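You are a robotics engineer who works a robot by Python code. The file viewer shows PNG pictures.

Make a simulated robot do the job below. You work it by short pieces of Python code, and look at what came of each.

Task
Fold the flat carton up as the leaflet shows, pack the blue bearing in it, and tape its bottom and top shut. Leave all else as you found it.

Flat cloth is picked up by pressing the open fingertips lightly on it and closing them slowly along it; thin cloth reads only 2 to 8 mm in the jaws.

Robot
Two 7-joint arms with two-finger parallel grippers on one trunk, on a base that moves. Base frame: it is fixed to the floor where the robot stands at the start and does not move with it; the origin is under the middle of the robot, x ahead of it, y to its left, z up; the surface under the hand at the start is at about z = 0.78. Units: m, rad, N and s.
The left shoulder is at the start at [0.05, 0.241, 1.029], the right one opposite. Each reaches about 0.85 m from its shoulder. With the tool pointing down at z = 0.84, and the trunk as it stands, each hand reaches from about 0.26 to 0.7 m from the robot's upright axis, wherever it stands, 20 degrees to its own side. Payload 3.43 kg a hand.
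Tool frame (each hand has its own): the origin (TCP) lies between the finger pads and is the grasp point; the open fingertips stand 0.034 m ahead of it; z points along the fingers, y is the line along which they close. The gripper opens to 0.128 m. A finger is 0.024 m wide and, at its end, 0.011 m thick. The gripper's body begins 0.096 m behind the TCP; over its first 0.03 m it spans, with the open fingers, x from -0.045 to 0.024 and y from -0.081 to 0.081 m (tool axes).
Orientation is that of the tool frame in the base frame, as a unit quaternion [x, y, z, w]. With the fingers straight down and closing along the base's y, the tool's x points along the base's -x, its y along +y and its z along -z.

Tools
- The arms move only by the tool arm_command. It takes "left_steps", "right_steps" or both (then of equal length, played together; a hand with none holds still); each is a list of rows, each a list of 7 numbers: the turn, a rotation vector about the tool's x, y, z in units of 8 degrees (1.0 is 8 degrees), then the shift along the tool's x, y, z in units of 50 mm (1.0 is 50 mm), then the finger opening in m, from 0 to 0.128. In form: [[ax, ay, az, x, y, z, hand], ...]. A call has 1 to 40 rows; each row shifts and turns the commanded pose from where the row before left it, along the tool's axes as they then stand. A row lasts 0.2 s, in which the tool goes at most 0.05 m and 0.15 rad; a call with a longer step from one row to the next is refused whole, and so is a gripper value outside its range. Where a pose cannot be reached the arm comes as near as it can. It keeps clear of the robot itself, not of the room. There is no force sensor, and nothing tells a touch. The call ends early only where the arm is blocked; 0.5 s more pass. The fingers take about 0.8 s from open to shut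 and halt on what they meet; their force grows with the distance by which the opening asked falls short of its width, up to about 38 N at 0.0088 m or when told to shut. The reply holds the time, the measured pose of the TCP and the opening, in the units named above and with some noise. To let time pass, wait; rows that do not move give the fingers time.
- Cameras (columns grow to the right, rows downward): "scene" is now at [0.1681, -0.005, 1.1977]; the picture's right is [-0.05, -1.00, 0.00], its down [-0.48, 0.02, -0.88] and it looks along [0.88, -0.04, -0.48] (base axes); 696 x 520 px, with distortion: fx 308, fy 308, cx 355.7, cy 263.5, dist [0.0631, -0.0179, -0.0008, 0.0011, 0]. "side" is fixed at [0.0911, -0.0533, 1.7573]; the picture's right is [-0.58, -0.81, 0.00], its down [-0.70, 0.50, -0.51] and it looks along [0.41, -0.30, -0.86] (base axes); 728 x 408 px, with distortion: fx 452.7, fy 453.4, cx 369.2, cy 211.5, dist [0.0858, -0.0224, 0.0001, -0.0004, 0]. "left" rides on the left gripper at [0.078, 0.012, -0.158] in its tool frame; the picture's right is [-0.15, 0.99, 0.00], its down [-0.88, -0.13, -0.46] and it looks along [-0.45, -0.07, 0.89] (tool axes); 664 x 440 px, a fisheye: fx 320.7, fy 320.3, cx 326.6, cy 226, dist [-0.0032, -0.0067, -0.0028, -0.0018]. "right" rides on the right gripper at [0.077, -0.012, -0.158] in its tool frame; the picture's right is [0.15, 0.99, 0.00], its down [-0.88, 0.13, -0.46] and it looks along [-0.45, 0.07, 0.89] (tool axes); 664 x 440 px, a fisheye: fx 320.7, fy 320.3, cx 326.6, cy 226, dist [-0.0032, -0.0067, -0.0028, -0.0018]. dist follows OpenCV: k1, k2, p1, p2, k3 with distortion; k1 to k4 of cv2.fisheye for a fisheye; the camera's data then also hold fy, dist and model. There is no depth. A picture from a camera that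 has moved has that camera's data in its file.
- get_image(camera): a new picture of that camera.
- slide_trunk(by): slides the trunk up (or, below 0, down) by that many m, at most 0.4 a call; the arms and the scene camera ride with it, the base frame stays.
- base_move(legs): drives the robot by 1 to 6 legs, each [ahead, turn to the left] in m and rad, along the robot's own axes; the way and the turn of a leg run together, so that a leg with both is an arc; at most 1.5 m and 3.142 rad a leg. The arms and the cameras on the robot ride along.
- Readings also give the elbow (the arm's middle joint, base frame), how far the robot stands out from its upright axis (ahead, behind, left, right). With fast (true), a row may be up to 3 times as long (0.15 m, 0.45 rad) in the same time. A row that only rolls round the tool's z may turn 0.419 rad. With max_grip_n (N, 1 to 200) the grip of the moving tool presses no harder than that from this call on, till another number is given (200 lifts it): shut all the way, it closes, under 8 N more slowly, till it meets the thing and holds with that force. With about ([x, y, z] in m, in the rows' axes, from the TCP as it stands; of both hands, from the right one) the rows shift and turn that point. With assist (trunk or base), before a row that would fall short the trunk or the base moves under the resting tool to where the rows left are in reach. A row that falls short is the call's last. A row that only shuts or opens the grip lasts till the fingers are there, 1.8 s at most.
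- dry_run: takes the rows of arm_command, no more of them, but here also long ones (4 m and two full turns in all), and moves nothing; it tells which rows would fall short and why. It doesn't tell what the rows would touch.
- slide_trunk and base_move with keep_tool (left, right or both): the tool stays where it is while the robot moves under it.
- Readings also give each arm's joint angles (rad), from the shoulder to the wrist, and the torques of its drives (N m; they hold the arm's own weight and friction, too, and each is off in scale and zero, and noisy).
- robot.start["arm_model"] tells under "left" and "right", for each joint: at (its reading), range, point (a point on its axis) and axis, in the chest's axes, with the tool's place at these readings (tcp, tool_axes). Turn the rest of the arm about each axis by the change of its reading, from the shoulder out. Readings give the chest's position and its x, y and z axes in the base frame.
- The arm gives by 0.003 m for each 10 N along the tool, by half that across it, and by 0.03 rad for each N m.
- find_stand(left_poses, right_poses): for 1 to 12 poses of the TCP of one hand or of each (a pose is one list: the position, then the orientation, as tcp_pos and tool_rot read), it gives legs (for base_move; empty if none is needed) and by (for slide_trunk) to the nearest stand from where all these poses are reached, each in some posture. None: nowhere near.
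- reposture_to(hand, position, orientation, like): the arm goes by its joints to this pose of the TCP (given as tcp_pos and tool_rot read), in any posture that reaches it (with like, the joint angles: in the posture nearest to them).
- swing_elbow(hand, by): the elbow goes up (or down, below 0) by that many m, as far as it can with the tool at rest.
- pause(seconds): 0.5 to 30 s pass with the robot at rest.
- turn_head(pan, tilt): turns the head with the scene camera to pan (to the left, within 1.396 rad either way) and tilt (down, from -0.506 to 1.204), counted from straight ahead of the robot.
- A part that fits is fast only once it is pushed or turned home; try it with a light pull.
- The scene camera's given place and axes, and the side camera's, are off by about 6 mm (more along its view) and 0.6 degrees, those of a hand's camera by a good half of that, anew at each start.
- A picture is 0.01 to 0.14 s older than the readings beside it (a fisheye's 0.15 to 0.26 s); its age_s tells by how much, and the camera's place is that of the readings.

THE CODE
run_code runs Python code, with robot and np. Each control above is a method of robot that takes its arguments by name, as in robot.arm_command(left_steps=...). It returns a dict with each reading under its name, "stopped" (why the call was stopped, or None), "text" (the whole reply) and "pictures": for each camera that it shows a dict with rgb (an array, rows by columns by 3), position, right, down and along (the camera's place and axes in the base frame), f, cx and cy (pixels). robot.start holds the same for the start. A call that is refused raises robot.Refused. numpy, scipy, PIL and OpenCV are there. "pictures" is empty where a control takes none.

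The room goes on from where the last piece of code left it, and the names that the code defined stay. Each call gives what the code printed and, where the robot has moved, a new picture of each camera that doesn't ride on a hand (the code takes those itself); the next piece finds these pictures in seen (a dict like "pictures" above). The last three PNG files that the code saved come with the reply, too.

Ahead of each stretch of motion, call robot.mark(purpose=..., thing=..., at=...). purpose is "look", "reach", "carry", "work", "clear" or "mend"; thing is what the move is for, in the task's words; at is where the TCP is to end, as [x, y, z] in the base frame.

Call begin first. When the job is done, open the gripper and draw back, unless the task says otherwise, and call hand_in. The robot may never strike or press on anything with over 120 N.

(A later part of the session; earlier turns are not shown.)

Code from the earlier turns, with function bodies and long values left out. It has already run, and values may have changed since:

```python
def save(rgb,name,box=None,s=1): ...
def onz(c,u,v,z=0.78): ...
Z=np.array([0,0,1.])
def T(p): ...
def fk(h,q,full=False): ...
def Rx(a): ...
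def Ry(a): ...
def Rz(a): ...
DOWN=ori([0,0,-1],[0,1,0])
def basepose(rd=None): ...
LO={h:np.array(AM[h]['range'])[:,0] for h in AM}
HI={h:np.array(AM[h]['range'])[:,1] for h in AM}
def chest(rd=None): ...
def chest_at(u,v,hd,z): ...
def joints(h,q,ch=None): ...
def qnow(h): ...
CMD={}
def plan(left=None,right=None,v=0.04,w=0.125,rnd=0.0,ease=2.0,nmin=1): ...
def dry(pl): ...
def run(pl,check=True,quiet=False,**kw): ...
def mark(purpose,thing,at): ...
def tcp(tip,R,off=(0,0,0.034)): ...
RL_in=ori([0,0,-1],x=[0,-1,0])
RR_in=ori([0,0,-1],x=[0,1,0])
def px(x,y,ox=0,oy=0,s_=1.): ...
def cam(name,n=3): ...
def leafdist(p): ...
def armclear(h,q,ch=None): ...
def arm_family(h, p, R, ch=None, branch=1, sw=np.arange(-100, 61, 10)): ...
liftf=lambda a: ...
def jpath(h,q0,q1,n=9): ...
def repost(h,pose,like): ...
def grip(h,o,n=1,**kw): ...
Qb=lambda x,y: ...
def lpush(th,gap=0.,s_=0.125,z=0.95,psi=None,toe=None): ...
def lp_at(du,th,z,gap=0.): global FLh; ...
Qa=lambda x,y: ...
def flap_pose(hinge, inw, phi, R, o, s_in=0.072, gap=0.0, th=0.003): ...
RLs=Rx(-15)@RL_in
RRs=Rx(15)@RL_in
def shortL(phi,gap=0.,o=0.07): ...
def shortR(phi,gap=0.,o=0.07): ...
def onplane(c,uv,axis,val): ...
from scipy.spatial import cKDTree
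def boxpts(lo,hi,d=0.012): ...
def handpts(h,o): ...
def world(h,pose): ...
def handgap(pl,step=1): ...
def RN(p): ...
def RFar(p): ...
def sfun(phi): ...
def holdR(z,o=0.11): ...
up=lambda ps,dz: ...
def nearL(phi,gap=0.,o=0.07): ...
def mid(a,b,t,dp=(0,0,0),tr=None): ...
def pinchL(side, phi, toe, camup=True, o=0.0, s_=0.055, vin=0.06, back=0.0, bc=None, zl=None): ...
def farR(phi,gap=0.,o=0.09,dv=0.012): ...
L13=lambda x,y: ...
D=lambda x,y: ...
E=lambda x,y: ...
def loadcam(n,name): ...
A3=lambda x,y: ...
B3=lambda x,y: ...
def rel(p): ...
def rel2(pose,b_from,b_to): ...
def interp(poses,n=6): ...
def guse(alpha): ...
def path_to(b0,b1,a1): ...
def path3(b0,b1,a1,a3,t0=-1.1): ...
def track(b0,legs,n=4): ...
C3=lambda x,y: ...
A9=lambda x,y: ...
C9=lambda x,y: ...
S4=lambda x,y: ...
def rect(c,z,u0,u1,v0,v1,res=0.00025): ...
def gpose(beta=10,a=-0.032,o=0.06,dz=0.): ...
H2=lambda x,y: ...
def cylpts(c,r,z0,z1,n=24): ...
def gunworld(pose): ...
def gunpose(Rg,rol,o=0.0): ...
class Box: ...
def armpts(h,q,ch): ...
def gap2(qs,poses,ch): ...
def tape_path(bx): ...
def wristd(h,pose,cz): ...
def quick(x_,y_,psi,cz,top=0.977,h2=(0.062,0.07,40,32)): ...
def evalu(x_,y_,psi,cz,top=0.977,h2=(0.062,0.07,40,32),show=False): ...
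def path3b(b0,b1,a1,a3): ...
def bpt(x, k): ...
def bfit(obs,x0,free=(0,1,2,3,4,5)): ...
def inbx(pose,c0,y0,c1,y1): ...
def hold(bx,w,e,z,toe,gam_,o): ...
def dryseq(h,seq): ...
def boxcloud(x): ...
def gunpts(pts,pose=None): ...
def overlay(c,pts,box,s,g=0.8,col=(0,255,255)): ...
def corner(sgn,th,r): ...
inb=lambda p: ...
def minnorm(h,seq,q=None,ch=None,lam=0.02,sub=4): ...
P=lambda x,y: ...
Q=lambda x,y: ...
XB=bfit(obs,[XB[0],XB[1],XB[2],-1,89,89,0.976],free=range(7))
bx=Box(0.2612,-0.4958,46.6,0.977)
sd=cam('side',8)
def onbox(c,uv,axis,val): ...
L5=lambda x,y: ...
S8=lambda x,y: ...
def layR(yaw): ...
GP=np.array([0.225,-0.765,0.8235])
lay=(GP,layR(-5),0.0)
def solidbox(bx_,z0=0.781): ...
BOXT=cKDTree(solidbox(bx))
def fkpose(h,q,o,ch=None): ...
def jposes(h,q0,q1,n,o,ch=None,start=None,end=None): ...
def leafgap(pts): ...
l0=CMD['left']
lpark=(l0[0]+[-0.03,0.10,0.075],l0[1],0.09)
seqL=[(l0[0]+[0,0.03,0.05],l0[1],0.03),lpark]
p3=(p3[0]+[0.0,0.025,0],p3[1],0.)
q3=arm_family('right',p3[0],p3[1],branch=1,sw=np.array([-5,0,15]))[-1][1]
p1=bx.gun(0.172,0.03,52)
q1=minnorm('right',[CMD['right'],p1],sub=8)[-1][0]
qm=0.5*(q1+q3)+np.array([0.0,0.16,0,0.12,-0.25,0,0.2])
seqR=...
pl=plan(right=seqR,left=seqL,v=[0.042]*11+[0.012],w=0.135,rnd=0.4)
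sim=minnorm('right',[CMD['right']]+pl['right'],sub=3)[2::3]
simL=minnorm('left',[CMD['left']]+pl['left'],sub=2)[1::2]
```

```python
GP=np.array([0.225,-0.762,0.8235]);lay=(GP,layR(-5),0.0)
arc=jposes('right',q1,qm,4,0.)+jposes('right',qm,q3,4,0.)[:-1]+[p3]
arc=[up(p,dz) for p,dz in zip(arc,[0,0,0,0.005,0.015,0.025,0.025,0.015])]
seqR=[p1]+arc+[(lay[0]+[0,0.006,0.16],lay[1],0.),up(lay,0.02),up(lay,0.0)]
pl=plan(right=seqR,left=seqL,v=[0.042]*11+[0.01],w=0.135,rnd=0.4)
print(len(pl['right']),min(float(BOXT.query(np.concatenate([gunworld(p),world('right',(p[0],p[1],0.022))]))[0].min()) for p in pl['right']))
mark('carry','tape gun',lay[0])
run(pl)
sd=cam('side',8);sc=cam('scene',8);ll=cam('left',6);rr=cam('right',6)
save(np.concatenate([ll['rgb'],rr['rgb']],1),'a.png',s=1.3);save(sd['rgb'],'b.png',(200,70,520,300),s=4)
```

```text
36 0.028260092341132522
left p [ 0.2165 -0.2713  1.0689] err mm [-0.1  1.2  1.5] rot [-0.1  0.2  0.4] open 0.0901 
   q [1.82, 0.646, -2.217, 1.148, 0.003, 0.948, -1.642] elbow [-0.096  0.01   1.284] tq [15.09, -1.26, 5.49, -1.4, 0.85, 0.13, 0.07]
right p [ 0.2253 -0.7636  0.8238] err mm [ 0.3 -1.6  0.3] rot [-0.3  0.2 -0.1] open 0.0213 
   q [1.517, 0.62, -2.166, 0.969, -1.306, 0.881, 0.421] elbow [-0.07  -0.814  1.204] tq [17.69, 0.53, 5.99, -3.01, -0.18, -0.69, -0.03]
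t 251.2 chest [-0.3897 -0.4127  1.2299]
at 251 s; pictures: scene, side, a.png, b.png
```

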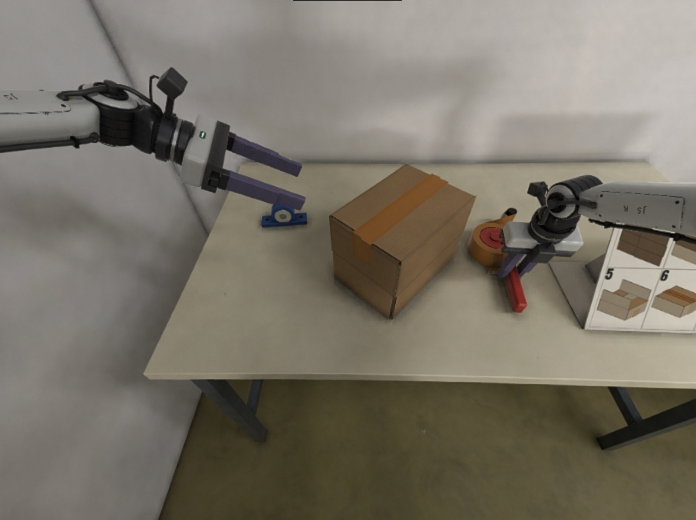

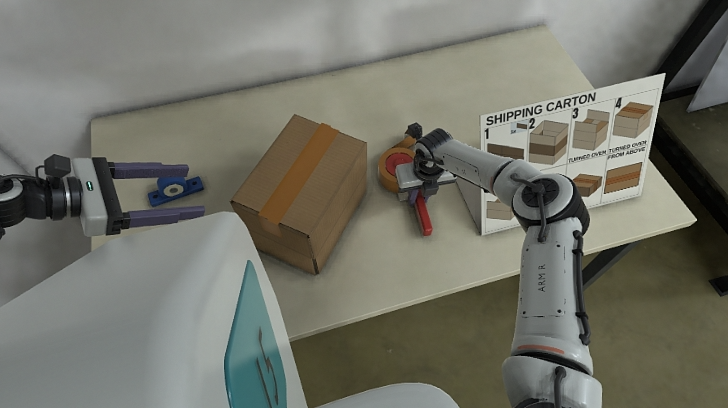

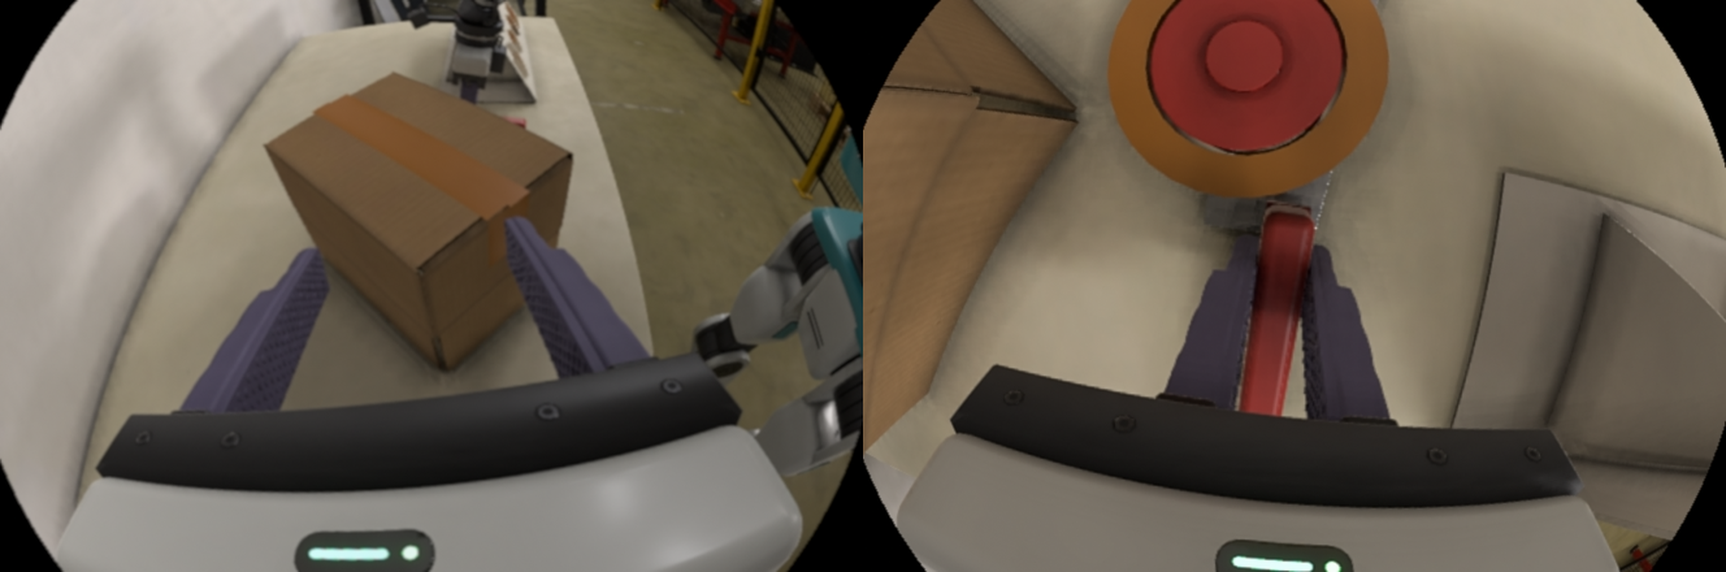

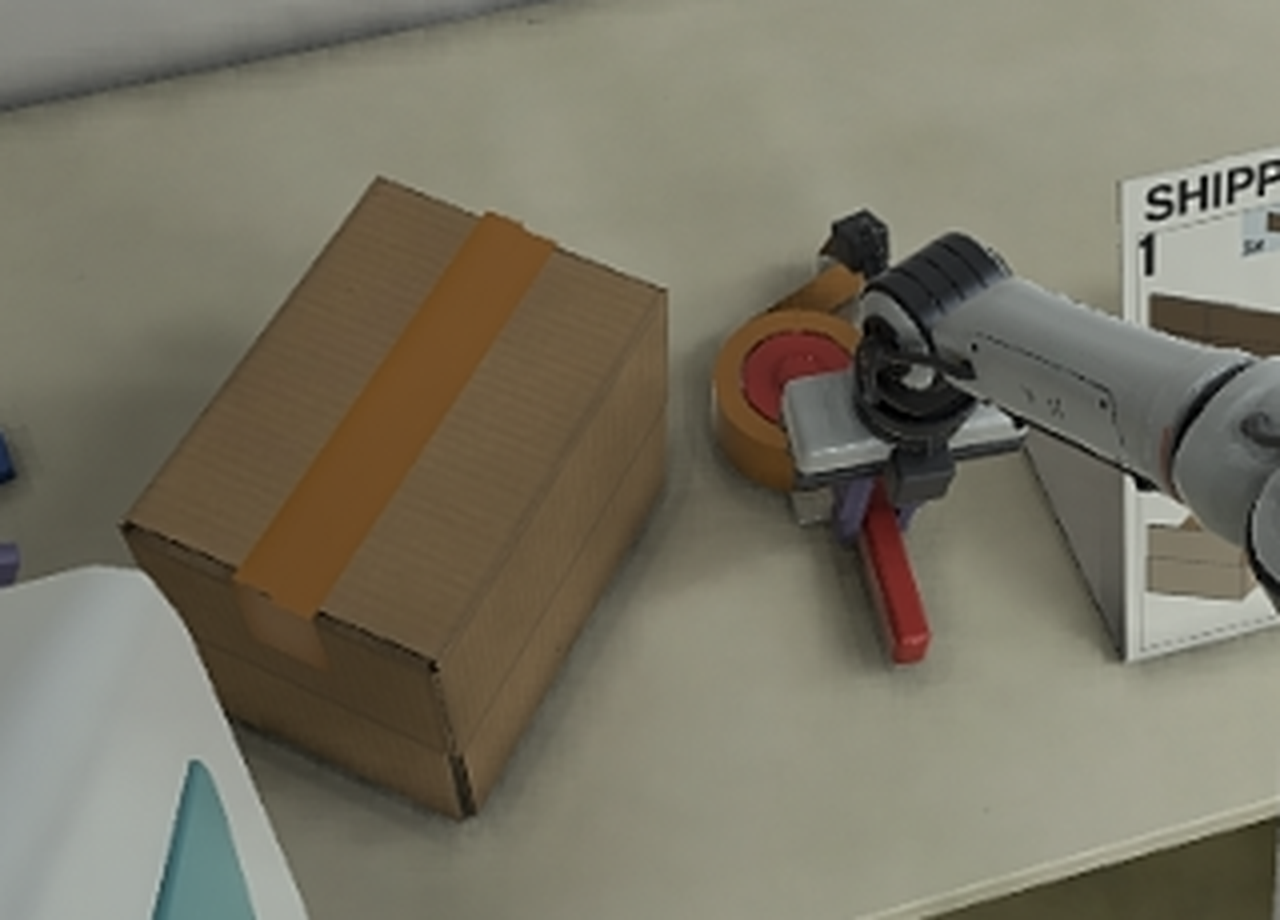

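```python
Q=lambda x,y:px(x,y,200,70,4);P1=lambda x,y:px(x,y)
obs=[(sd,('t',1,-1),Q(436,667)),(sd,('t',-1,-1),Q(668,291)),(sd,('t',-1,1),Q(379,175)),(sd,('t',1,1),Q(120,527)),(sd,('b',1,-1),Q(474,815)),(sd,('b',-1,-1),Q(667,492)),
(ll,('t',1,-1),L13(574,155)),(ll,('t',-1,1),L13(263,147)),(ll,('t',-1,-1),L13(394,72)),(ll,('t',1,1),L13(420,272)),(sc,('t',-1,-1),(475.5,196)),(sc,('t',1,1),(329,216.5)),(sc,('t',1,-1),(400.5,261)),(sc,('t',-1,1),(405,164.5))]
XB=bfit(obs,[XB[0],XB[1],XB[2],-1,90,90,0.975],free=(0,1,2,3,6))
def sq(h,g,Rb,toe,dl,o=0.09):
    sg=1 if h=='left' else -1
    R=Rb@(Rx(-toe)@RL_in if h=='left' else Rx(toe)@RR_in);ex=0.012 if toe<=90 else -0.012
    return (np.array(g)+Rb@[0,sg*(0.130-dl),ex]-R@np.array([ex,0,0.034]),R,o)
def flipseq(c0,y0):
    st=[((c0[0],c0[1],0.903),Rz(y0),14,0.0075)]
    cF=np.array([0.195,-0.375])
    for t,toe,z in((0.08,18,0.922),(0.3,32,0.935),(0.6,52,0.948),(0.85,72,0.96),(1,90,0.97)): st.append((np.r_[c0+(cF-c0)*min(1,t*1.1),z],Rz(y0*(1-t)),toe,0.007))
    for r_ in(30,60,90,120,150,180): st.append((np.r_[cF,0.97],Ry(r_),90,0.0065))
    cE=np.array([0.245,-0.43])
    for t,toe,z in((0.35,105,0.935),(0.75,120,0.89),(1,128,0.866),(1,130,0.8545)): st.append((np.r_[cF+(cE-cF)*t,z],Ry(180),toe,0.007))
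    return st
bF=np.array([-0.205,-0.409,0.019]);chF=chest_at(*bF,1.23)
st=flipseq(XB[:2],XB[2])
for h in('left','right'):
    pre=sq(h,np.array(st[0][0])+[0,0,0.11],st[0][1],14,-0.035)
    seq=[rel2(up(CMD[h],0.2 if h=='right' else 0),basepose(),bF),pre]+[sq(h,*k) for k in st]
    out=minnorm(h,seq,ch=chF,sub=12)[11::12]
    for (q,e),p in zip(out,seq[1:]):
        w=world(h,p);print(h,np.round(q,2),round(e,3),'elbow',np.round(joints(h,q,chF)[3],2),'minz',w[:,2].min().round(3),'leaf',round(min(leafgap(w),9),3),round(armclear(h,q,chF),3),'gun',round(float(cKDTree(gunworld(lay)).query(w)[0].min()),3))
```

```text
box [ 0.2662 -0.4984 48.5854 -1.0831 90.     90.      0.9772] res [ 0.6  1.4  0.1  0.1 -0.3  0.5 -0.5  0.2  1.5  0.7 -0.4 -0.7  0.3  0.3 -0.3 -1.6 -0.8  0.3 -0.6  2.4  0.9 -0.5 -0.5 -1.   1.3  2.7  1.3 -1.3]
left [ 2.88 -0.16 -2.52  2.23  0.    0.36 -0.11] 0.0 elbow [-0.06 -0.23  1.52] minz 1.019 leaf 1.0 0.614 gun 0.37
left [ 2.52 -0.39 -2.57  2.07 -0.01  0.1  -0.09] 0.026 elbow [ 0.02 -0.29  1.45] minz 0.909 leaf 1.0 0.537 gun 0.291
left [ 2.55 -0.27 -2.57  2.19 -0.11  0.01 -0.15] 0.032 elbow [ 0.02 -0.26  1.47] minz 0.927 leaf 1.0 0.572 gun 0.315
left [ 2.43  0.21 -2.57  2.42 -0.15 -0.28 -0.76] 0.09 elbow [ 0.05 -0.11  1.45] minz 0.934 leaf 1.0 0.656 gun 0.365
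left [ 2.26  1.08 -2.57  2.31 -0.21  0.12 -1.65] 0.107 elbow [-0.03  0.1   1.32] minz 0.941 leaf 1.0 0.784 gun 0.427
left [ 1.58  1.27 -2.22  1.86 -0.03  0.77 -2.13] 0.0 elbow [-0.06  0.13  1.22] minz 0.949 leaf 1.0 0.84 gun 0.461
left [ 1.31  1.06 -2.1   1.48  0.25  1.24 -2.39] 0.0 elbow [-0.01  0.1   1.18] minz 0.922 leaf 1.0 0.84 gun 0.457
left [ 1.38  1.04 -2.21  1.48  0.31  1.25 -1.91] 0.0 elbow [0.   0.1  1.19] minz 0.891 leaf 1.0 0.84 gun 0.454
left [ 1.45  1.01 -2.32  1.48  0.38  1.26 -1.43] 0.0 elbow [0.01 0.09 1.2 ] minz 0.877 leaf 1.0 0.84 gun 0.454
left [ 1.52  0.97 -2.43  1.48  0.45  1.29 -0.96] 0.0 elbow [0.02 0.09 1.21] minz 0.889 leaf 1.0 0.84 gun 0.456
left [ 1.58  0.93 -2.55  1.48  0.53  1.31 -0.49] 0.0 elbow [0.03 0.08 1.21] minz 0.888 leaf 1.0 0.84 gun 0.464
left [ 1.59  0.92 -2.57  1.48  0.54  1.32  0.02] 0.001 elbow [0.03 0.08 1.22] minz 0.868 leaf 1.0 0.84 gun 0.466
left [ 1.59  0.92 -2.57  1.48  0.54  1.32  0.55] 0.001 elbow [0.03 0.08 1.22] minz 0.86 leaf 1.0 0.84 gun 0.458
left [ 1.69  0.89 -2.57  1.55  0.4   1.04  0.67] 0.001 elbow [0.04 0.07 1.24] minz 0.877 leaf 1.0 0.84 gun 0.434
left [ 1.75  0.78 -2.57  1.59  0.28  0.77  0.84] 0.002 elbow [0.06 0.05 1.25] minz 0.881 leaf 1.0 0.827 gun 0.402
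left [ 1.76  0.69 -2.57  1.59  0.19  0.64  0.96] 0.002 elbow [0.08 0.03 1.26] minz 0.859 leaf 1.0 0.793 gun 0.385
left [ 1.75  0.67 -2.57  1.58  0.16  0.61  0.99] 0.001 elbow [0.09 0.02 1.26] minz 0.848 leaf 1.0 0.788 gun 0.384
right [ 1.73  0.27 -1.84  0.51 -1.1   1.73 -2.17] 0.0 elbow [ 0.15 -0.71  1.27] minz 1.019 leaf 0.243 0.294 gun 0.182
right [ 1.6   0.4  -1.87  0.88 -1.13  1.46 -1.98] 0.0 elbow [ 0.14 -0.75  1.23] minz 0.909 leaf 0.221 0.239 gun 0.087
right [ 1.61  0.44 -1.85  0.91 -1.08  1.49 -1.92] 0.0 elbow [ 0.14 -0.76  1.24] minz 0.927 leaf 0.212 0.237 gun 0.104
right [ 1.56  0.58 -1.78  1.02 -0.91  1.49 -1.79] 0.0 elbow [ 0.12 -0.8   1.22] minz 0.934 leaf 0.182 0.202 gun 0.128
right [ 1.41  0.85 -1.69  1.33 -0.67  1.28 -1.67] 0.0 elbow [ 0.07 -0.86  1.19] minz 0.941 leaf 0.13 0.137 gun 0.156
right [ 1.14  1.05 -1.59  1.6  -0.38  1.02 -1.83] 0.0 elbow [ 0.01 -0.91  1.16] minz 0.949 leaf 0.057 0.102 gun 0.128
right [ 0.84  1.08 -1.47  1.63 -0.04  1.01 -2.18] 0.0 elbow [-0.02 -0.91  1.12] minz 0.922 leaf 0.064 0.103 gun 0.084
right [ 0.93  1.08 -1.58  1.63  0.02  1.01 -1.7 ] 0.0 elbow [-0.01 -0.91  1.13] minz 0.891 leaf 0.064 0.102 gun 0.064
right [ 1.01  1.08 -1.68  1.63  0.08  1.01 -1.23] 0.0 elbow [-0.01 -0.91  1.14] minz 0.877 leaf 0.064 0.102 gun 0.075
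right [ 1.09  1.07 -1.79  1.63  0.14  1.02 -0.75] 0.0 elbow [-0.   -0.91  1.15] minz 0.889 leaf 0.064 0.102 gun 0.072
right [ 1.17  1.06 -1.9   1.63  0.2   1.02 -0.28] 0.0 elbow [ 0.01 -0.91  1.16] minz 0.888 leaf 0.064 0.102 gun 0.062
right [ 1.25  1.04 -2.02  1.63  0.27  1.03  0.2 ] 0.0 elbow [ 0.01 -0.91  1.17] minz 0.868 leaf 0.064 0.102 gun 0.036
right [ 1.33  1.02 -2.13  1.63  0.34  1.05  0.67] 0.0 elbow [ 0.02 -0.9   1.18] minz 0.86 leaf 0.064 0.103 gun 0.037
right [ 1.5   1.03 -2.24  1.63  0.16  0.9   0.84] 0.0 elbow [ 0.03 -0.9   1.21] minz 0.877 leaf 0.041 0.094 gun 0.038
right [ 1.65  0.97 -2.38  1.61 -0.    0.78  1.01] 0.0 elbow [ 0.04 -0.89  1.23] minz 0.881 leaf 0.036 0.094 gun 0.047
right [ 1.71  0.9  -2.46  1.58 -0.07  0.72  1.1 ] 0.0 elbow [ 0.06 -0.88  1.24] minz 0.859 leaf 0.041 0.098 gun 0.054
right [ 1.71  0.88 -2.48  1.58 -0.09  0.69  1.11] 0.0 elbow [ 0.06 -0.88  1.24] minz 0.848 leaf 0.046 0.102 gun 0.05
at 251 s; pictures: none, as the robot has not moved
```

```python
for bu in(-0.225,-0.245):
  chF=chest_at(bu,-0.41,0.019,1.23);print('base',bu)
  for toe in(8,):
    p=sq('right',st[0][0],st[0][1],toe,0.0);print(' right dist',round(float(np.linalg.norm(p[0]-0.236*p[1][:,2]-joints('right',qnow('right'),chF)[1])),3))
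  for k in (st[0],st[2],st[3],st[4]):
    p=sq('left',*k);fam=arm_family('left',p[0],p[1],chF,branch=1,sw=np.array([-10,10,30]))
    print('  toe',k[2],'wrist rel',np.round(p[0]-0.236*p[1][:,2]-chF[0],2),[np.round(q,2).tolist() for s_,q,e,m in fam])
```

```text
base -0.225
 right dist 0.574
  toe 14 wrist rel [ 0.34  0.04 -0.06] [[1.91, 0.24, -2.1, 2.01, -1.67, 0.9, 1.04], [1.63, 0.35, -1.82, 2.01, -1.82, 1.2, 0.98], [1.32, 0.38, -1.51, 2.01, -1.98, 1.48, 0.88]]
  toe 32 wrist rel [ 0.31  0.18 -0.06] [[2.04, 0.69, -2.33, 2.32, -2.09, 0.56, 0.87], [1.66, 0.85, -1.91, 2.32, -2.04, 0.85, 0.63], [1.18, 0.88, -1.38, 2.32, -2.07, 1.14, 0.45]]
  toe 52 wrist rel [ 0.33  0.32 -0.11] [[2.09, 1.08, -2.62, 2.19, -0.49, 0.18, -1.36], [1.46, 1.28, -1.87, 2.19, -1.28, 0.44, -0.7], [0.53, 1.2, -0.81, 2.19, -1.51, 0.75, -0.6]]
  toe 72 wrist rel [ 0.38  0.41 -0.19] [[1.71, 1.17, -2.38, 1.79, 0.12, 0.81, -2.22], [0.97, 1.27, -1.46, 1.79, -0.35, 0.84, -1.84], [0.33, 1.13, -0.63, 1.79, -0.75, 0.98, -1.55]]
base -0.245
 right dist 0.594
  toe 14 wrist rel [ 0.36  0.04 -0.06] [[1.9, 0.24, -2.1, 1.94, -1.63, 0.9, 0.95], [1.63, 0.35, -1.81, 1.94, -1.8, 1.19, 0.91], [1.33, 0.37, -1.5, 1.94, -1.97, 1.47, 0.81]]
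  toe 32 wrist rel [ 0.33  0.18 -0.06] [[2.03, 0.68, -2.31, 2.25, -2.0, 0.54, 0.76], [1.66, 0.84, -1.9, 2.25, -1.98, 0.83, 0.56], [1.19, 0.86, -1.38, 2.25, -2.03, 1.12, 0.4]]
  toe 52 wrist rel [ 0.35  0.32 -0.11] [[2.04, 1.04, -2.57, 2.12, -0.42, 0.22, -1.41], [1.47, 1.23, -1.86, 2.12, -1.21, 0.45, -0.75], [0.64, 1.17, -0.9, 2.12, -1.47, 0.75, -0.63]]
  toe 72 wrist rel [ 0.4   0.41 -0.19] [[1.68, 1.12, -2.34, 1.71, 0.14, 0.83, -2.2], [1.05, 1.22, -1.52, 1.71, -0.33, 0.86, -1.85], [0.46, 1.1, -0.74, 1.71, -0.73, 0.99, -1.56]]
at 251 s; pictures: none, as the robot has not moved
```

```python
def flipseq(c0,y0):
    st=[((c0[0],c0[1],0.903),Rz(y0),12,0.0075)]
    cF=np.array([0.205,-0.385])
    for t,tp,toe,z in((0.06,0.03,13,0.92),(0.35,0.25,18,0.93),(0.65,0.5,27,0.938),(0.9,0.75,42,0.948),(1,0.92,66,0.96),(1,1,90,0.972)): st.append((np.r_[c0+(cF-c0)*tp,z],Rz(y0*(1-t)),toe,0.007))
    for r_ in(30,60,90,120,150,180): st.append((np.r_[cF,0.972],Ry(r_),90,0.0065))
    cE=np.array([0.235,-0.42])
    for t,toe,z in((0.3,106,0.94),(0.75,122,0.893),(1,131,0.868),(1,133,0.8545)): st.append((np.r_[cF+(cE-cF)*t,z],Ry(180),toe,0.007))
    return st
bF=np.array([-0.228,-0.409,0.019]);chF=chest_at(*bF,1.23)
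st=flipseq(XB[:2],XB[2])
for h in('left','right'):
    pre=sq(h,np.array(st[0][0])+[0,0,0.11],st[0][1],12,-0.035)
    seq=[rel2(up(CMD[h],0.2 if h=='right' else 0),basepose(),bF),pre]+[sq(h,*k) for k in st]
    q0=qnow(h) if h=='right' else arm_family(h,CMD[h][0],CMD[h][1],branch=1,sw=np.array([-10,0,15]))[-1][1]
    out=minnorm(h,seq,q=q0,ch=chF,sub=12)[11::12]
    for (q,e),p in zip(out,seq[1:]):
        w=world(h,p);print(h,np.round(q,2),round(e,3),'elbow',np.round(joints(h,q,chF)[3],2),'minz',w[:,2].min().round(3),'leaf',round(min(leafgap(w),9),3),round(armclear(h,q,chF),3),'gun',round(float(cKDTree(gunworld(lay)).query(w)[0].min()),3))
    if h=='left':
        print('from present elbow:',[(np.round(q[[1,2,4,5]],1).tolist(),round(e,3)) for q,e in minnorm(h,seq,ch=chF,sub=12)[11::12][:9]])
```

```text
left [ 1.98  0.43 -1.77  2.13 -1.43  1.23  0.93] 0.0 elbow [ 0.08 -0.05  1.34] minz 1.02 leaf 1.0 0.608 gun 0.37
left [ 1.77  0.29 -1.95  1.96 -1.69  1.08  0.96] 0.0 elbow [ 0.11 -0.09  1.28] minz 0.91 leaf 1.0 0.539 gun 0.291
left [ 1.8   0.34 -1.93  2.   -1.67  1.08  0.88] 0.0 elbow [ 0.11 -0.07  1.29] minz 0.927 leaf 1.0 0.556 gun 0.304
left [ 1.81  0.59 -1.95  2.08 -1.66  0.98  0.47] 0.0 elbow [ 0.08 -0.    1.29] minz 0.935 leaf 1.0 0.624 gun 0.352
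left [ 1.75  0.87 -1.94  2.06 -1.5   0.84 -0.15] 0.0 elbow [0.03 0.06 1.26] minz 0.939 leaf 1.0 0.703 gun 0.398
left [ 1.55  1.06 -1.8   1.89 -1.06  0.82 -0.97] 0.0 elbow [-0.02  0.1   1.22] minz 0.944 leaf 1.0 0.788 gun 0.424
left [ 1.19  1.11 -1.58  1.63 -0.48  0.97 -1.7 ] 0.0 elbow [-0.04  0.11  1.17] minz 0.95 leaf 1.0 0.851 gun 0.441
left [ 0.91  1.01 -1.45  1.37 -0.08  1.23 -2.1 ] 0.0 elbow [-0.04  0.09  1.12] minz 0.924 leaf 1.0 0.851 gun 0.447
left [ 0.98  1.02 -1.55  1.37 -0.02  1.23 -1.62] 0.0 elbow [-0.04  0.09  1.13] minz 0.893 leaf 1.0 0.851 gun 0.443
left [ 1.04  1.02 -1.66  1.37  0.04  1.23 -1.14] 0.0 elbow [-0.03  0.09  1.14] minz 0.879 leaf 1.0 0.851 gun 0.443
left [ 1.11  1.01 -1.76  1.37  0.1   1.24 -0.65] 0.0 elbow [-0.03  0.09  1.15] minz 0.891 leaf 1.0 0.851 gun 0.445
left [ 1.18  1.   -1.87  1.37  0.16  1.24 -0.17] 0.0 elbow [-0.02  0.09  1.16] minz 0.89 leaf 1.0 0.851 gun 0.452
left [ 1.25  0.99 -1.98  1.37  0.22  1.25  0.31] 0.0 elbow [-0.01  0.08  1.16] minz 0.87 leaf 1.0 0.851 gun 0.456
left [ 1.32  0.97 -2.09  1.37  0.29  1.26  0.79] 0.0 elbow [-0.01  0.08  1.17] minz 0.862 leaf 1.0 0.851 gun 0.448
left [ 1.49  0.97 -2.19  1.48  0.11  1.01  0.93] 0.0 elbow [-0.    0.08  1.2 ] minz 0.885 leaf 1.0 0.851 gun 0.434
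left [ 1.63  0.86 -2.32  1.53 -0.05  0.78  1.11] 0.0 elbow [0.03 0.06 1.23] minz 0.885 leaf 1.0 0.828 gun 0.408
left [ 1.71  0.75 -2.41  1.55 -0.12  0.66  1.23] 0.0 elbow [0.05 0.04 1.25] minz 0.862 leaf 1.0 0.796 gun 0.396
left [ 1.7   0.72 -2.43  1.55 -0.13  0.63  1.24] 0.0 elbow [0.05 0.03 1.25] minz 0.849 leaf 1.0 0.79 gun 0.395
from present elbow: [([-0.2, -2.6, -0.1, 0.4], np.float64(0.0)), ([-0.4, -2.6, -0.2, 0.2], np.float64(0.037)), ([-0.3, -2.6, -0.4, 0.2], np.float64(0.025)), ([0.1, -2.6, -0.8, 0.2], np.float64(0.039)), ([0.6, -2.5, -1.1, 0.4], np.float64(0.0)), ([1.0, -2.2, -0.8, 0.7], np.float64(0.0)), ([1.1, -1.9, -0.3, 0.9], np.float64(0.0)), ([1.0, -1.7, 0.1, 1.2], np.float64(0.0)), ([1.0, -1.8, 0.1, 1.2], np.float64(0.0))]
right [ 1.7   0.16 -1.86  0.29 -1.12  1.75 -2.27] 0.006 elbow [ 0.13 -0.67  1.27] minz 1.02 leaf 0.244 0.312 gun 0.183
right [-1.15 -0.4  -2.57  0.03 -2.86 -2.01  3.  ] 1.048 elbow [-0.44 -0.52  1.13] minz 0.91 leaf 1.0 0.511 gun 0.088
right [-1.15 -0.4  -2.57  0.03 -2.86 -2.01  3.  ] 1.039 elbow [-0.44 -0.52  1.13] minz 0.927 leaf 0.215 0.511 gun 0.1
right [-1.15 -0.4  -2.57  0.03 -2.86 -2.01  3.  ] 1.001 elbow [-0.44 -0.52  1.13] minz 0.935 leaf 0.187 0.511 gun 0.117
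right [-1.15 -0.4  -2.57  0.03 -2.86 -2.01  3.  ] 0.953 elbow [-0.44 -0.52  1.13] minz 0.939 leaf 0.175 0.511 gun 0.153
right [-1.15 -0.4  -2.57  0.03 -2.86 -2.01  3.  ] 0.905 elbow [-0.44 -0.52  1.13] minz 0.944 leaf 0.141 0.511 gun 0.175
right [-1.15 -0.4  -2.57  0.03 -2.86 -2.01  3.  ] 0.88 elbow [-0.44 -0.52  1.13] minz 0.95 leaf 0.053 0.511 gun 0.136
right [-1.15 -0.4  -2.57  0.03 -2.86 -2.01  3.  ] 0.873 elbow [-0.44 -0.52  1.13] minz 0.924 leaf 0.054 0.511 gun 0.085
right [-1.15 -0.4  -2.57  0.03 -2.86 -2.01  3.  ] 0.873 elbow [-0.44 -0.52  1.13] minz 0.893 leaf 0.054 0.511 gun 0.059
right [-1.15 -0.4  -2.57  0.03 -2.86 -2.01  3.  ] 0.873 elbow [-0.44 -0.52  1.13] minz 0.879 leaf 0.054 0.511 gun 0.07
right [-1.15 -0.4  -2.57  0.03 -2.86 -2.01  3.  ] 0.873 elbow [-0.44 -0.52  1.13] minz 0.891 leaf 0.054 0.511 gun 0.065
right [-1.15 -0.4  -2.57  0.03 -2.86 -2.01  3.  ] 0.873 elbow [-0.44 -0.52  1.13] minz 0.89 leaf 0.055 0.511 gun 0.064
right [-1.15 -0.4  -2.57  0.03 -2.86 -2.01  3.  ] 0.873 elbow [-0.44 -0.52  1.13] minz 0.87 leaf 0.054 0.511 gun 0.032
right [-1.15 -0.4  -2.57  0.03 -2.86 -2.01  3.  ] 0.873 elbow [-0.44 -0.52  1.13] minz 0.862 leaf 0.054 0.511 gun 0.029
right [-1.15 -0.4  -2.57  0.03 -2.86 -2.01  3.  ] 0.89 elbow [-0.44 -0.52  1.13] minz 0.885 leaf 0.039 0.511 gun 0.046
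right [-1.15 -0.4  -2.57  0.03 -2.86 -2.01  3.  ] 0.918 elbow [-0.44 -0.52  1.13] minz 0.885 leaf 0.045 0.511 gun 0.058
right [-1.15 -0.4  -2.57  0.03 -2.86 -2.01  3.  ] 0.933 elbow [-0.44 -0.52  1.13] minz 0.862 leaf 0.058 0.511 gun 0.067
right [-1.15 -0.4  -2.57  0.03 -2.86 -2.01  3.  ] 0.937 elbow [-0.44 -0.52  1.13] minz 0.849 leaf 0.064 0.511 gun 0.061
at 251 s; pictures: none, as the robot has not moved
```

```python
import inspect
cs=cam('scene');cd=cam('side');cl=cam('left')
save(cs['rgb'],'s1.png',None,2);save(cd['rgb'],'s2.png',None,2);save(cl['rgb'],'s3.png',None,2)
```

```text
at 251 s; pictures: s1.png, s2.png, s3.png
```

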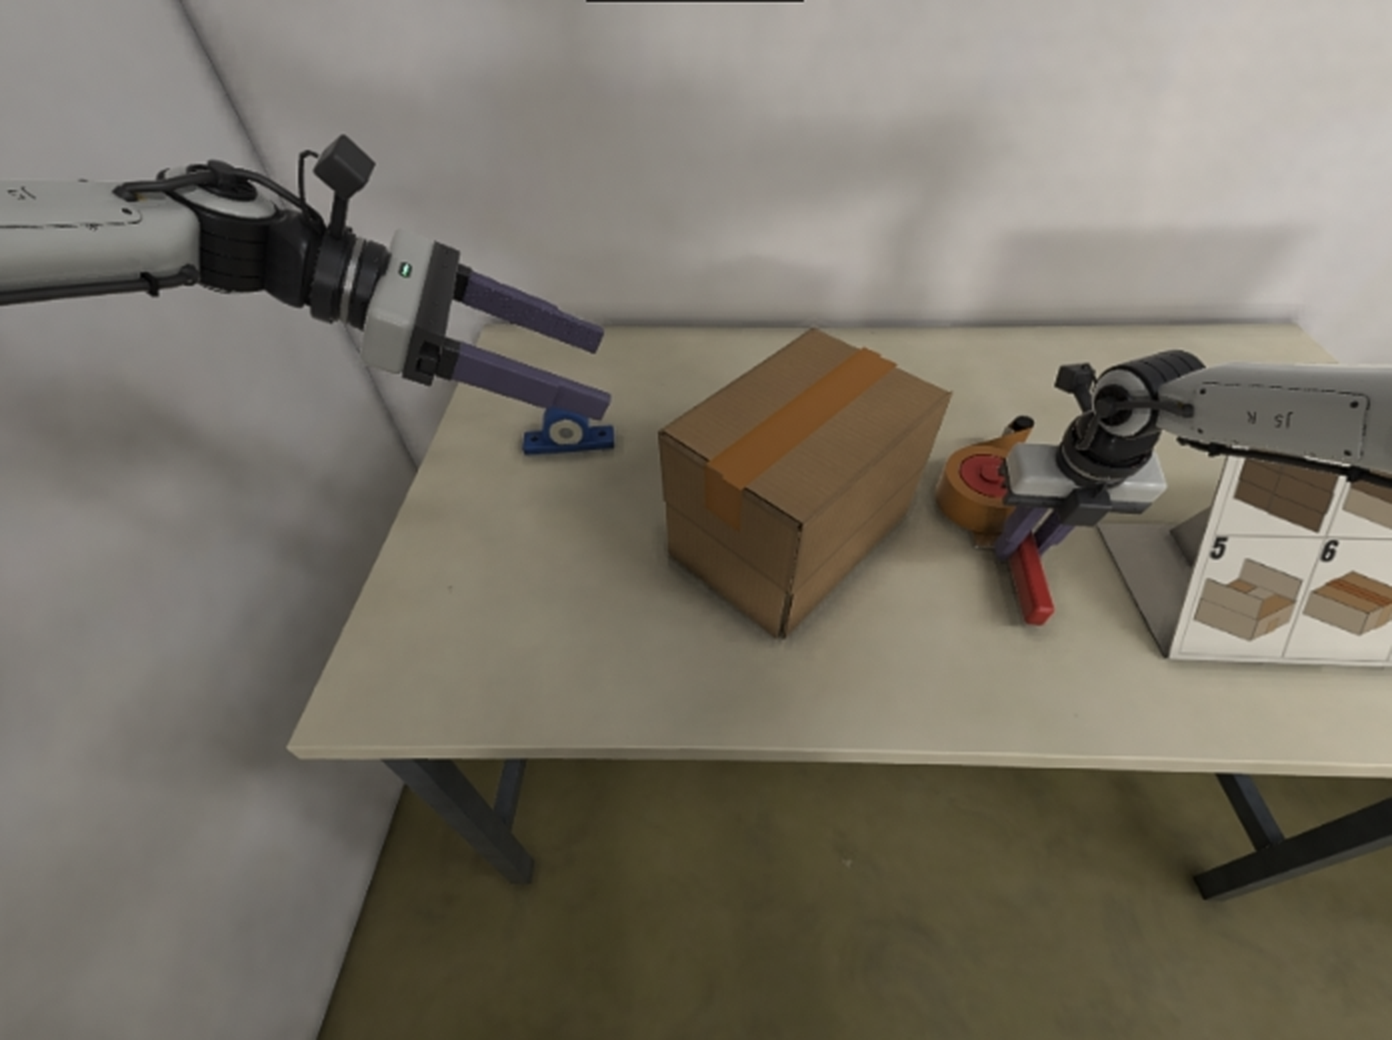

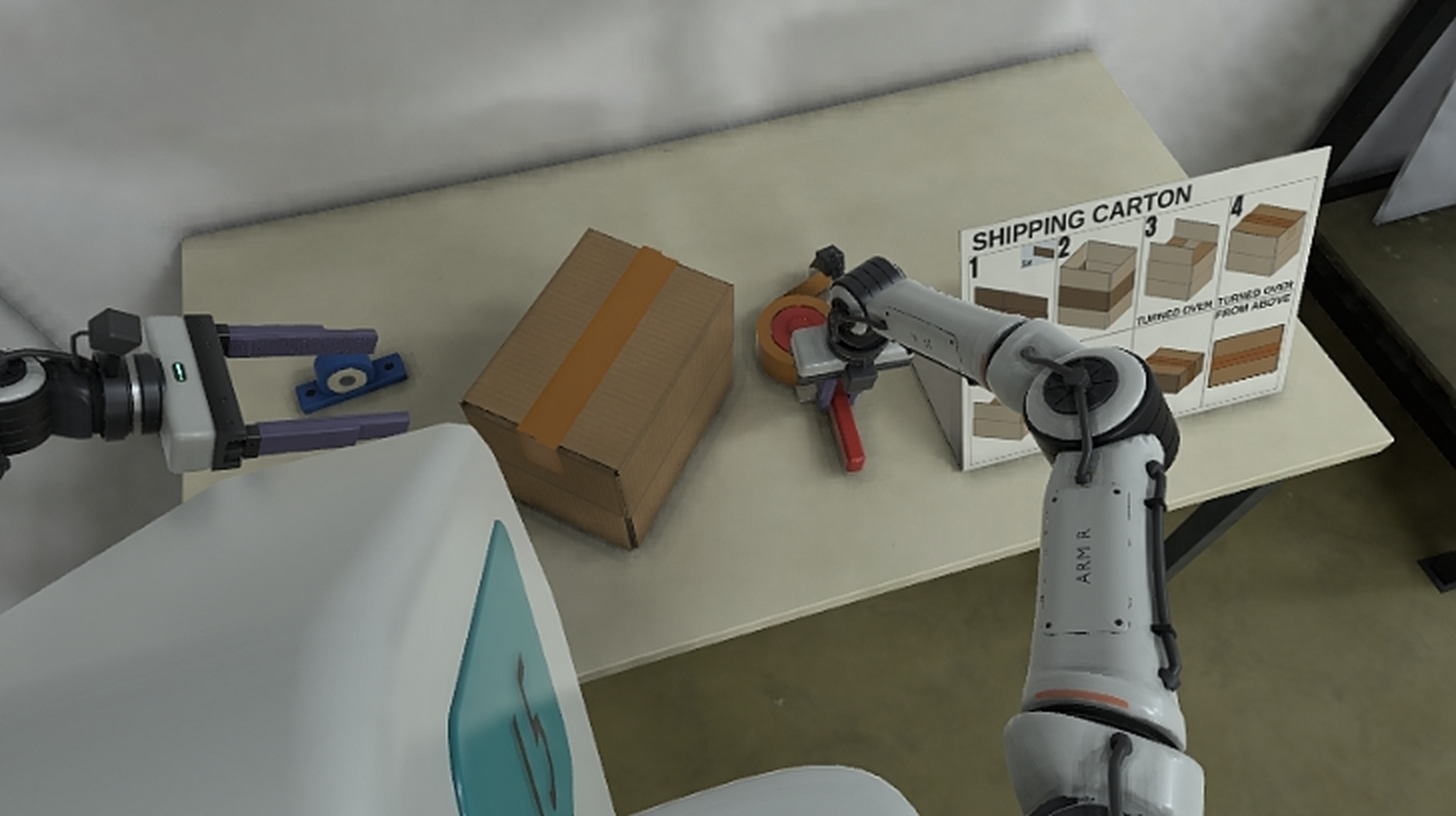

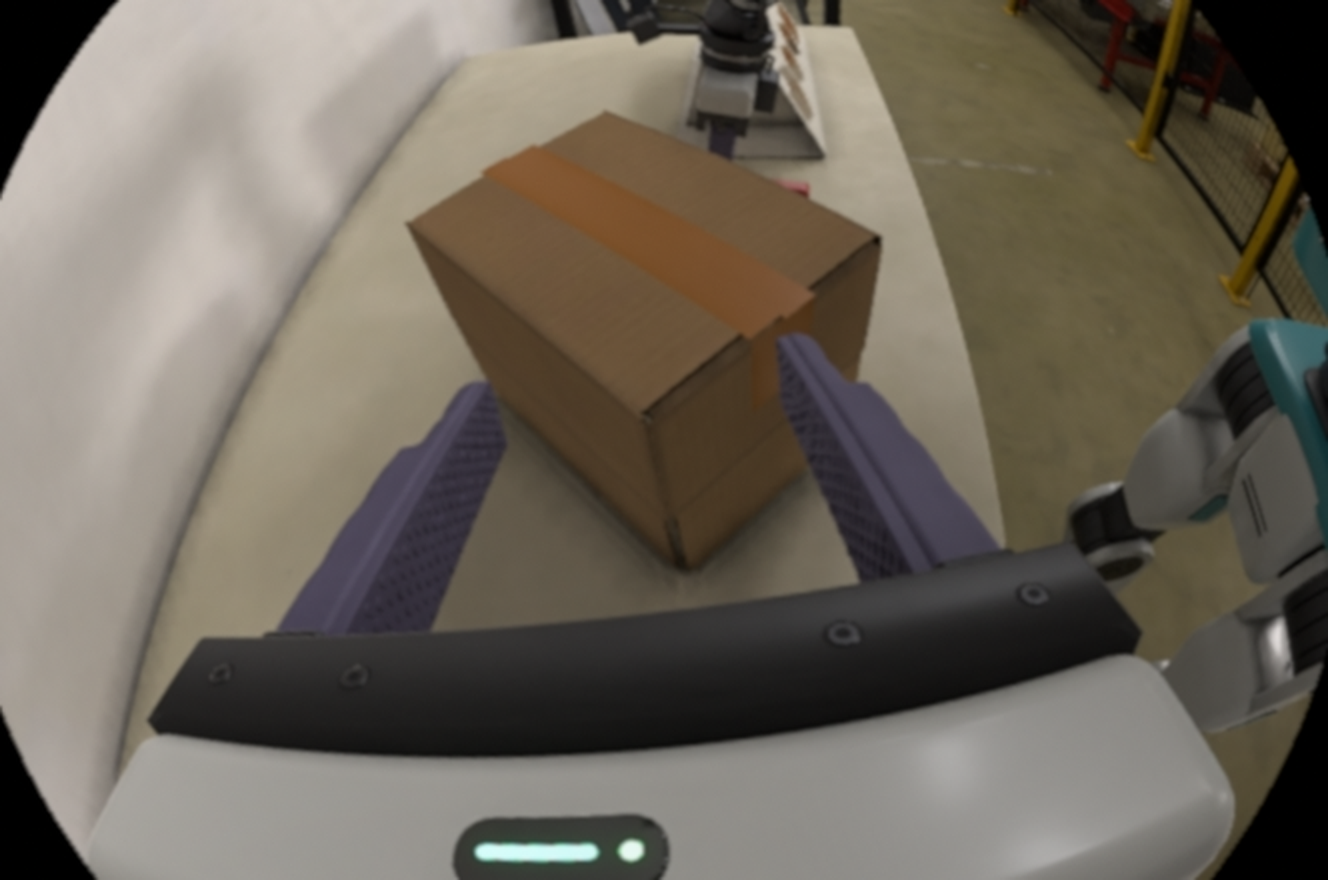

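```python
print(LO,HI)
print('RLs',RLs,'RRs',RRs)
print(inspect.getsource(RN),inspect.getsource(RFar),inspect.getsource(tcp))
b0=basepose();print(b0, chest()[0])
bF=np.array([-0.21,-0.4125+0.18*0.019,0.019])
chF=chest_at(bF[0]+(chest()[0][0]-b0[0]),bF[1]+(chest()[0][1]-b0[1]),bF[2],chest()[0][2]);print(chF)
st=flipseq(XB[:2],XB[2])
def sq2(h,g,Rb,toe,dl,o=0.09,flip=False):
    p,R,o=sq(h,g,Rb,toe,dl,o)
    return (p,R@Rz(180) if flip else R,o)
for h in('left','right'):
  for flip in(False,True):
    print(h,flip)
    for i in(0,6,12,16):
        ps=sq2(h,*st[i],flip=flip)
        fam=arm_family(h,ps[0],ps[1],chF,1,np.array([-40,-20,0,20]))
        print('  ',i,[(s_,list(np.round(q[4:],2)),round(m,2)) for s_,q,e,m in fam])
```

```text
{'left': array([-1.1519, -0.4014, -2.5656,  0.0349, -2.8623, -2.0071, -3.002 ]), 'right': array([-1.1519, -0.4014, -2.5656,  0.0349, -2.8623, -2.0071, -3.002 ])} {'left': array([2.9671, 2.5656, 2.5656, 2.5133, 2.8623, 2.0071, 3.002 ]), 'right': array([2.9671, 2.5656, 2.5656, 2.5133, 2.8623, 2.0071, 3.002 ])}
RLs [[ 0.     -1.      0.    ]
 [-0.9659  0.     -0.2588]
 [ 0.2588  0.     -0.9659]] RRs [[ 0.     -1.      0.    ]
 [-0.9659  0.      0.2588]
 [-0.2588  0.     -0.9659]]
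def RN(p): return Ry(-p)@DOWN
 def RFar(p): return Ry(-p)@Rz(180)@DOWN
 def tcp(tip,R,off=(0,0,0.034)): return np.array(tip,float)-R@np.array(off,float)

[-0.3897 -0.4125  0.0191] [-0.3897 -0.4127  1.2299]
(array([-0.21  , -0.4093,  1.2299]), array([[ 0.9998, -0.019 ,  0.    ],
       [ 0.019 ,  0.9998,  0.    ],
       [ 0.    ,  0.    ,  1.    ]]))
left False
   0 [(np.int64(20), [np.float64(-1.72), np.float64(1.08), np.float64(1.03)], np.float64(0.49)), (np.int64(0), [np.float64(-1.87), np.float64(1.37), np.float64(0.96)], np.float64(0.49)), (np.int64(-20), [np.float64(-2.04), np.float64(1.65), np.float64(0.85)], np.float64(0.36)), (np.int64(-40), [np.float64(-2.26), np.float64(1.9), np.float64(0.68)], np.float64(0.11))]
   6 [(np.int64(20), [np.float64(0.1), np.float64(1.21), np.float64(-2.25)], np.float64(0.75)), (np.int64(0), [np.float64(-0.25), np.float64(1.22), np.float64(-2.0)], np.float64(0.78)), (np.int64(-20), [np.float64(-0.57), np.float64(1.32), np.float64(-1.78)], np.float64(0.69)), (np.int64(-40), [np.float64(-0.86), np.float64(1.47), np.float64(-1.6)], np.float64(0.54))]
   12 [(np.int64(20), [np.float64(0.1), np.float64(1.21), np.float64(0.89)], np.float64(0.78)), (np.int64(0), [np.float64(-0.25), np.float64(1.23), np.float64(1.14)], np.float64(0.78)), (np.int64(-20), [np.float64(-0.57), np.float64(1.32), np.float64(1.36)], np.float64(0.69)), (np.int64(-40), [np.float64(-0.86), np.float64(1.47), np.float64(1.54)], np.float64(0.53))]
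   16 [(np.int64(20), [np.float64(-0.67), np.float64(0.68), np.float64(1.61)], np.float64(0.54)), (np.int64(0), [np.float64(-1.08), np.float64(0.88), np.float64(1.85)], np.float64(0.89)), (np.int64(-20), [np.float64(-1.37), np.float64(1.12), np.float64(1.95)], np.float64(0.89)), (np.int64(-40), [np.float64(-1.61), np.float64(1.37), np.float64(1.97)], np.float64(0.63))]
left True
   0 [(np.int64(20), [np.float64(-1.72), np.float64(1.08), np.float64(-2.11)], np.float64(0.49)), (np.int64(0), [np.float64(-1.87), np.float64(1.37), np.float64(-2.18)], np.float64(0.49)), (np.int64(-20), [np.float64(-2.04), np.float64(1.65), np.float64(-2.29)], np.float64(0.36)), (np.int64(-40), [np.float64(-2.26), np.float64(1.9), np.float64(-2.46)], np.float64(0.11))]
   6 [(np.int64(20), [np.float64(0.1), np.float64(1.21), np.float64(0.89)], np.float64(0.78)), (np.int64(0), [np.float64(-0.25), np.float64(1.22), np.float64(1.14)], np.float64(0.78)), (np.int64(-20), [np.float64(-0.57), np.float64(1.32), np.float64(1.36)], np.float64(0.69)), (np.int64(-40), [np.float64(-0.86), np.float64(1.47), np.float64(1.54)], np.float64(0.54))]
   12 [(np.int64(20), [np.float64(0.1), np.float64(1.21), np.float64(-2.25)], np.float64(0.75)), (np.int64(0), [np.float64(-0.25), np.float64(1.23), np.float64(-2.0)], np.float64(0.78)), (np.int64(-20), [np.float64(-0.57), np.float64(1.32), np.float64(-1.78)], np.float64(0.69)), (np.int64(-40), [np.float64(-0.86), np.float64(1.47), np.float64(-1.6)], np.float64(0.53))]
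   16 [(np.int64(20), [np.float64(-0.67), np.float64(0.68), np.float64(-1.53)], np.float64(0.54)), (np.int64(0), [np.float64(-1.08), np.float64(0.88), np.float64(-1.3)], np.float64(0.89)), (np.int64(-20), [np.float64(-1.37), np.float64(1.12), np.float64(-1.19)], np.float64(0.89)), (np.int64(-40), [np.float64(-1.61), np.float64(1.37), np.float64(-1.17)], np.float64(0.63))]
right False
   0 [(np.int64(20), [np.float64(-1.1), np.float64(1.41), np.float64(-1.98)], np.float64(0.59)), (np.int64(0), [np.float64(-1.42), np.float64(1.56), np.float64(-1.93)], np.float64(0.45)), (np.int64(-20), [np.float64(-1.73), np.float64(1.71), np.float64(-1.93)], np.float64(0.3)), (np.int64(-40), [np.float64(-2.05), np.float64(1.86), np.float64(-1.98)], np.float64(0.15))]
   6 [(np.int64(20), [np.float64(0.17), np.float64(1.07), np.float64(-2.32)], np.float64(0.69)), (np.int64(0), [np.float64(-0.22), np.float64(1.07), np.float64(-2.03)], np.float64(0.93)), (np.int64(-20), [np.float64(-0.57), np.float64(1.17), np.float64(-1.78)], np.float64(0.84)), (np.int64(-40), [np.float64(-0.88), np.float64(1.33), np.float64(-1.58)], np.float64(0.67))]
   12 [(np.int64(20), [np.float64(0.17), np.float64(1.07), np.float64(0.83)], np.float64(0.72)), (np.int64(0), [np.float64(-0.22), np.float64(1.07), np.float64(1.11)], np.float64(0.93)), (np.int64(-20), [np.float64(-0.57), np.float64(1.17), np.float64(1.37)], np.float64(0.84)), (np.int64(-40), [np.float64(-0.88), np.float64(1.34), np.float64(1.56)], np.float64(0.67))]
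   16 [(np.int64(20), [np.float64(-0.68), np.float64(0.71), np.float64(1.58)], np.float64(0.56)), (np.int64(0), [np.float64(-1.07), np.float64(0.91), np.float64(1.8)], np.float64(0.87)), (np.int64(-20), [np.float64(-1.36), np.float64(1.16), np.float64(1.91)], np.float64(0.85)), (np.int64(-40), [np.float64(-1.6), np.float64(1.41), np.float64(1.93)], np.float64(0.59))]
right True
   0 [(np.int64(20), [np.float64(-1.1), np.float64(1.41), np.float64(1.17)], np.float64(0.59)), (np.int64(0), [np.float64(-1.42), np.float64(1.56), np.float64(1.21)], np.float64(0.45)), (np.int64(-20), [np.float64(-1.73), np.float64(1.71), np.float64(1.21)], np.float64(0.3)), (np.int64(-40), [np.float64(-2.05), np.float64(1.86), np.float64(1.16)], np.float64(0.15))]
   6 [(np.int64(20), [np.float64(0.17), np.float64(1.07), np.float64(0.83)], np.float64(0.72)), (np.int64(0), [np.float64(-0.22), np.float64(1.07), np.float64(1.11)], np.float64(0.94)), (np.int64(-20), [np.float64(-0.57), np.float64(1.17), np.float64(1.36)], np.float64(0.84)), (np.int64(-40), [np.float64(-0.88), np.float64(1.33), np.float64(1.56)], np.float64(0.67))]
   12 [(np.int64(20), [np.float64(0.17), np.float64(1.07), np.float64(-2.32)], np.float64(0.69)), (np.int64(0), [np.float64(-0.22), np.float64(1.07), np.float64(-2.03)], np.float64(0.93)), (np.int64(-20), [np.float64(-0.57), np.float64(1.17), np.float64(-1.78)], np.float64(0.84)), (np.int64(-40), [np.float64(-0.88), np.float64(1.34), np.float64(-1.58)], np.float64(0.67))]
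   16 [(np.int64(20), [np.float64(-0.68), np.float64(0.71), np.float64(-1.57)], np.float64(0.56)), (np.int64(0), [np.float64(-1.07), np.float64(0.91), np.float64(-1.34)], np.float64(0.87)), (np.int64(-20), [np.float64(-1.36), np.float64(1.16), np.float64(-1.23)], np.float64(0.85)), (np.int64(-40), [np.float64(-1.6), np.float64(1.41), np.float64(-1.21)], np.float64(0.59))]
at 251 s; pictures: none, as the robot has not moved
```

```python
np.set_printoptions(precision=3,suppress=True,linewidth=200)
def swivel(h,q,ch=None):
    J=joints(h,q,ch);sh=J[1];d=J[5]-sh;d/=np.linalg.norm(d);sg=1 if h=='left' else -1
    side=np.cross(Z,d)*sg;side/=np.linalg.norm(side);up_=np.cross(d,side)*sg;e=J[3]-sh
    return np.rad2deg(np.arctan2(e@up_,e@side))
g0=np.r_[XB[:2],0.903];Rb0=Rz(XB[2])
preL=sq('left',g0+[0,0,0.02],Rb0,12,-0.03);preR=sq('right',g0+[0,0,0.04],Rb0,12,-0.03)
preL0=rel2(preL,bF,b0)
print(preL,preL0[0],preR[0])
print('swivel now',swivel('left',qnow('left')),swivel('right',qnow('right')))
o=minnorm('left',[CMD['left'],mid(CMD['left'],preL0,0.5,(0,0.03,0.04)),preL0],sub=8)
for q,e in o[3::4]: print(np.round(q,2),round(e,4),round(swivel('left',q)))
qL=o[-1][0]
seqL=[preL]+[sq('left',*s_) for s_ in st]
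def tryflip(h,q,seq,ch,show=True):
    o=minnorm(h,seq,q,ch,sub=6);
    for i,(q,e) in enumerate(o):
        if i%6==5 and show: print(i//6,np.round(q,2),round(e,4),round(swivel(h,q,ch)),'leaf',round(armclear(h,q,ch),3))
    return o
o=tryflip('left',qL,seqL,chF)
```

```text
(array([ 0.132, -0.38 ,  0.966]), array([[ 0.734, -0.662,  0.156],
       [-0.647, -0.75 , -0.138],
       [ 0.208,  0.   , -0.978]]), 0.09) [-0.048 -0.383  0.966] [ 0.4   -0.617  0.986]
swivel now 30.00937747521553 31.71447783981606
[ 2.15  0.69 -2.48  1.63 -0.13  0.59 -1.3 ] 0.0 38
[ 2.44  0.55 -2.57  1.97 -0.31  0.38 -0.81] 0.053 46
[ 2.54  0.15 -2.57  2.17 -0.4   0.16 -0.27] 0.0649 66
[ 2.6  -0.3  -2.57  2.18 -0.21  0.14  0.07] 0.0107 86
0 [ 2.49 -0.36 -2.57  2.02 -0.23  0.18  0.1 ] 0.0225 84 leaf 0.531
1 [ 2.51 -0.28 -2.57  2.06 -0.32  0.19  0.09] 0.0186 82 leaf 0.549
2 [ 2.46  0.01 -2.57  2.16 -0.63  0.14 -0.1 ] 0.0563 70 leaf 0.603
3 [ 2.27  0.56 -2.57  2.13 -1.08  0.34 -0.33] 0.0145 45 leaf 0.699
4 [ 1.92  1.02 -2.26  1.96 -0.83  0.64 -1.11] 0.0 22 leaf 0.788
5 [ 1.46  1.14 -1.95  1.7  -0.3   0.89 -1.84] 0.0 17 leaf 0.842
6 [ 1.13  1.06 -1.8   1.45  0.11  1.21 -2.26] 0.0 21 leaf 0.842
7 [ 1.2   1.05 -1.91  1.45  0.17  1.21 -1.78] 0.0 24 leaf 0.842
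8 [ 1.27  1.03 -2.02  1.45  0.23  1.22 -1.29] 0.0 27 leaf 0.842
9 [ 1.34  1.01 -2.13  1.45  0.29  1.23 -0.82] 0.0 31 leaf 0.842
10 [ 1.41  0.98 -2.24  1.45  0.35  1.25 -0.34] 0.0 35 leaf 0.842
11 [ 1.48  0.95 -2.35  1.45  0.43  1.27  0.13] 0.0 39 leaf 0.842
12 [ 1.54  0.91 -2.46  1.45  0.5   1.29  0.61] 0.0 44 leaf 0.842
13 [ 1.72  0.89 -2.57  1.55  0.39  1.03  0.71] 0.0002 44 leaf 0.842
14 [ 1.78  0.8  -2.57  1.61  0.22  0.75  0.89] 0.0052 43 leaf 0.826
15 [ 1.81  0.71 -2.57  1.63  0.09  0.61  1.06] 0.0062 44 leaf 0.793
16 [ 1.79  0.7  -2.57  1.63  0.04  0.58  1.09] 0.0013 45 leaf 0.789
at 251 s; pictures: none, as the robot has not moved
```

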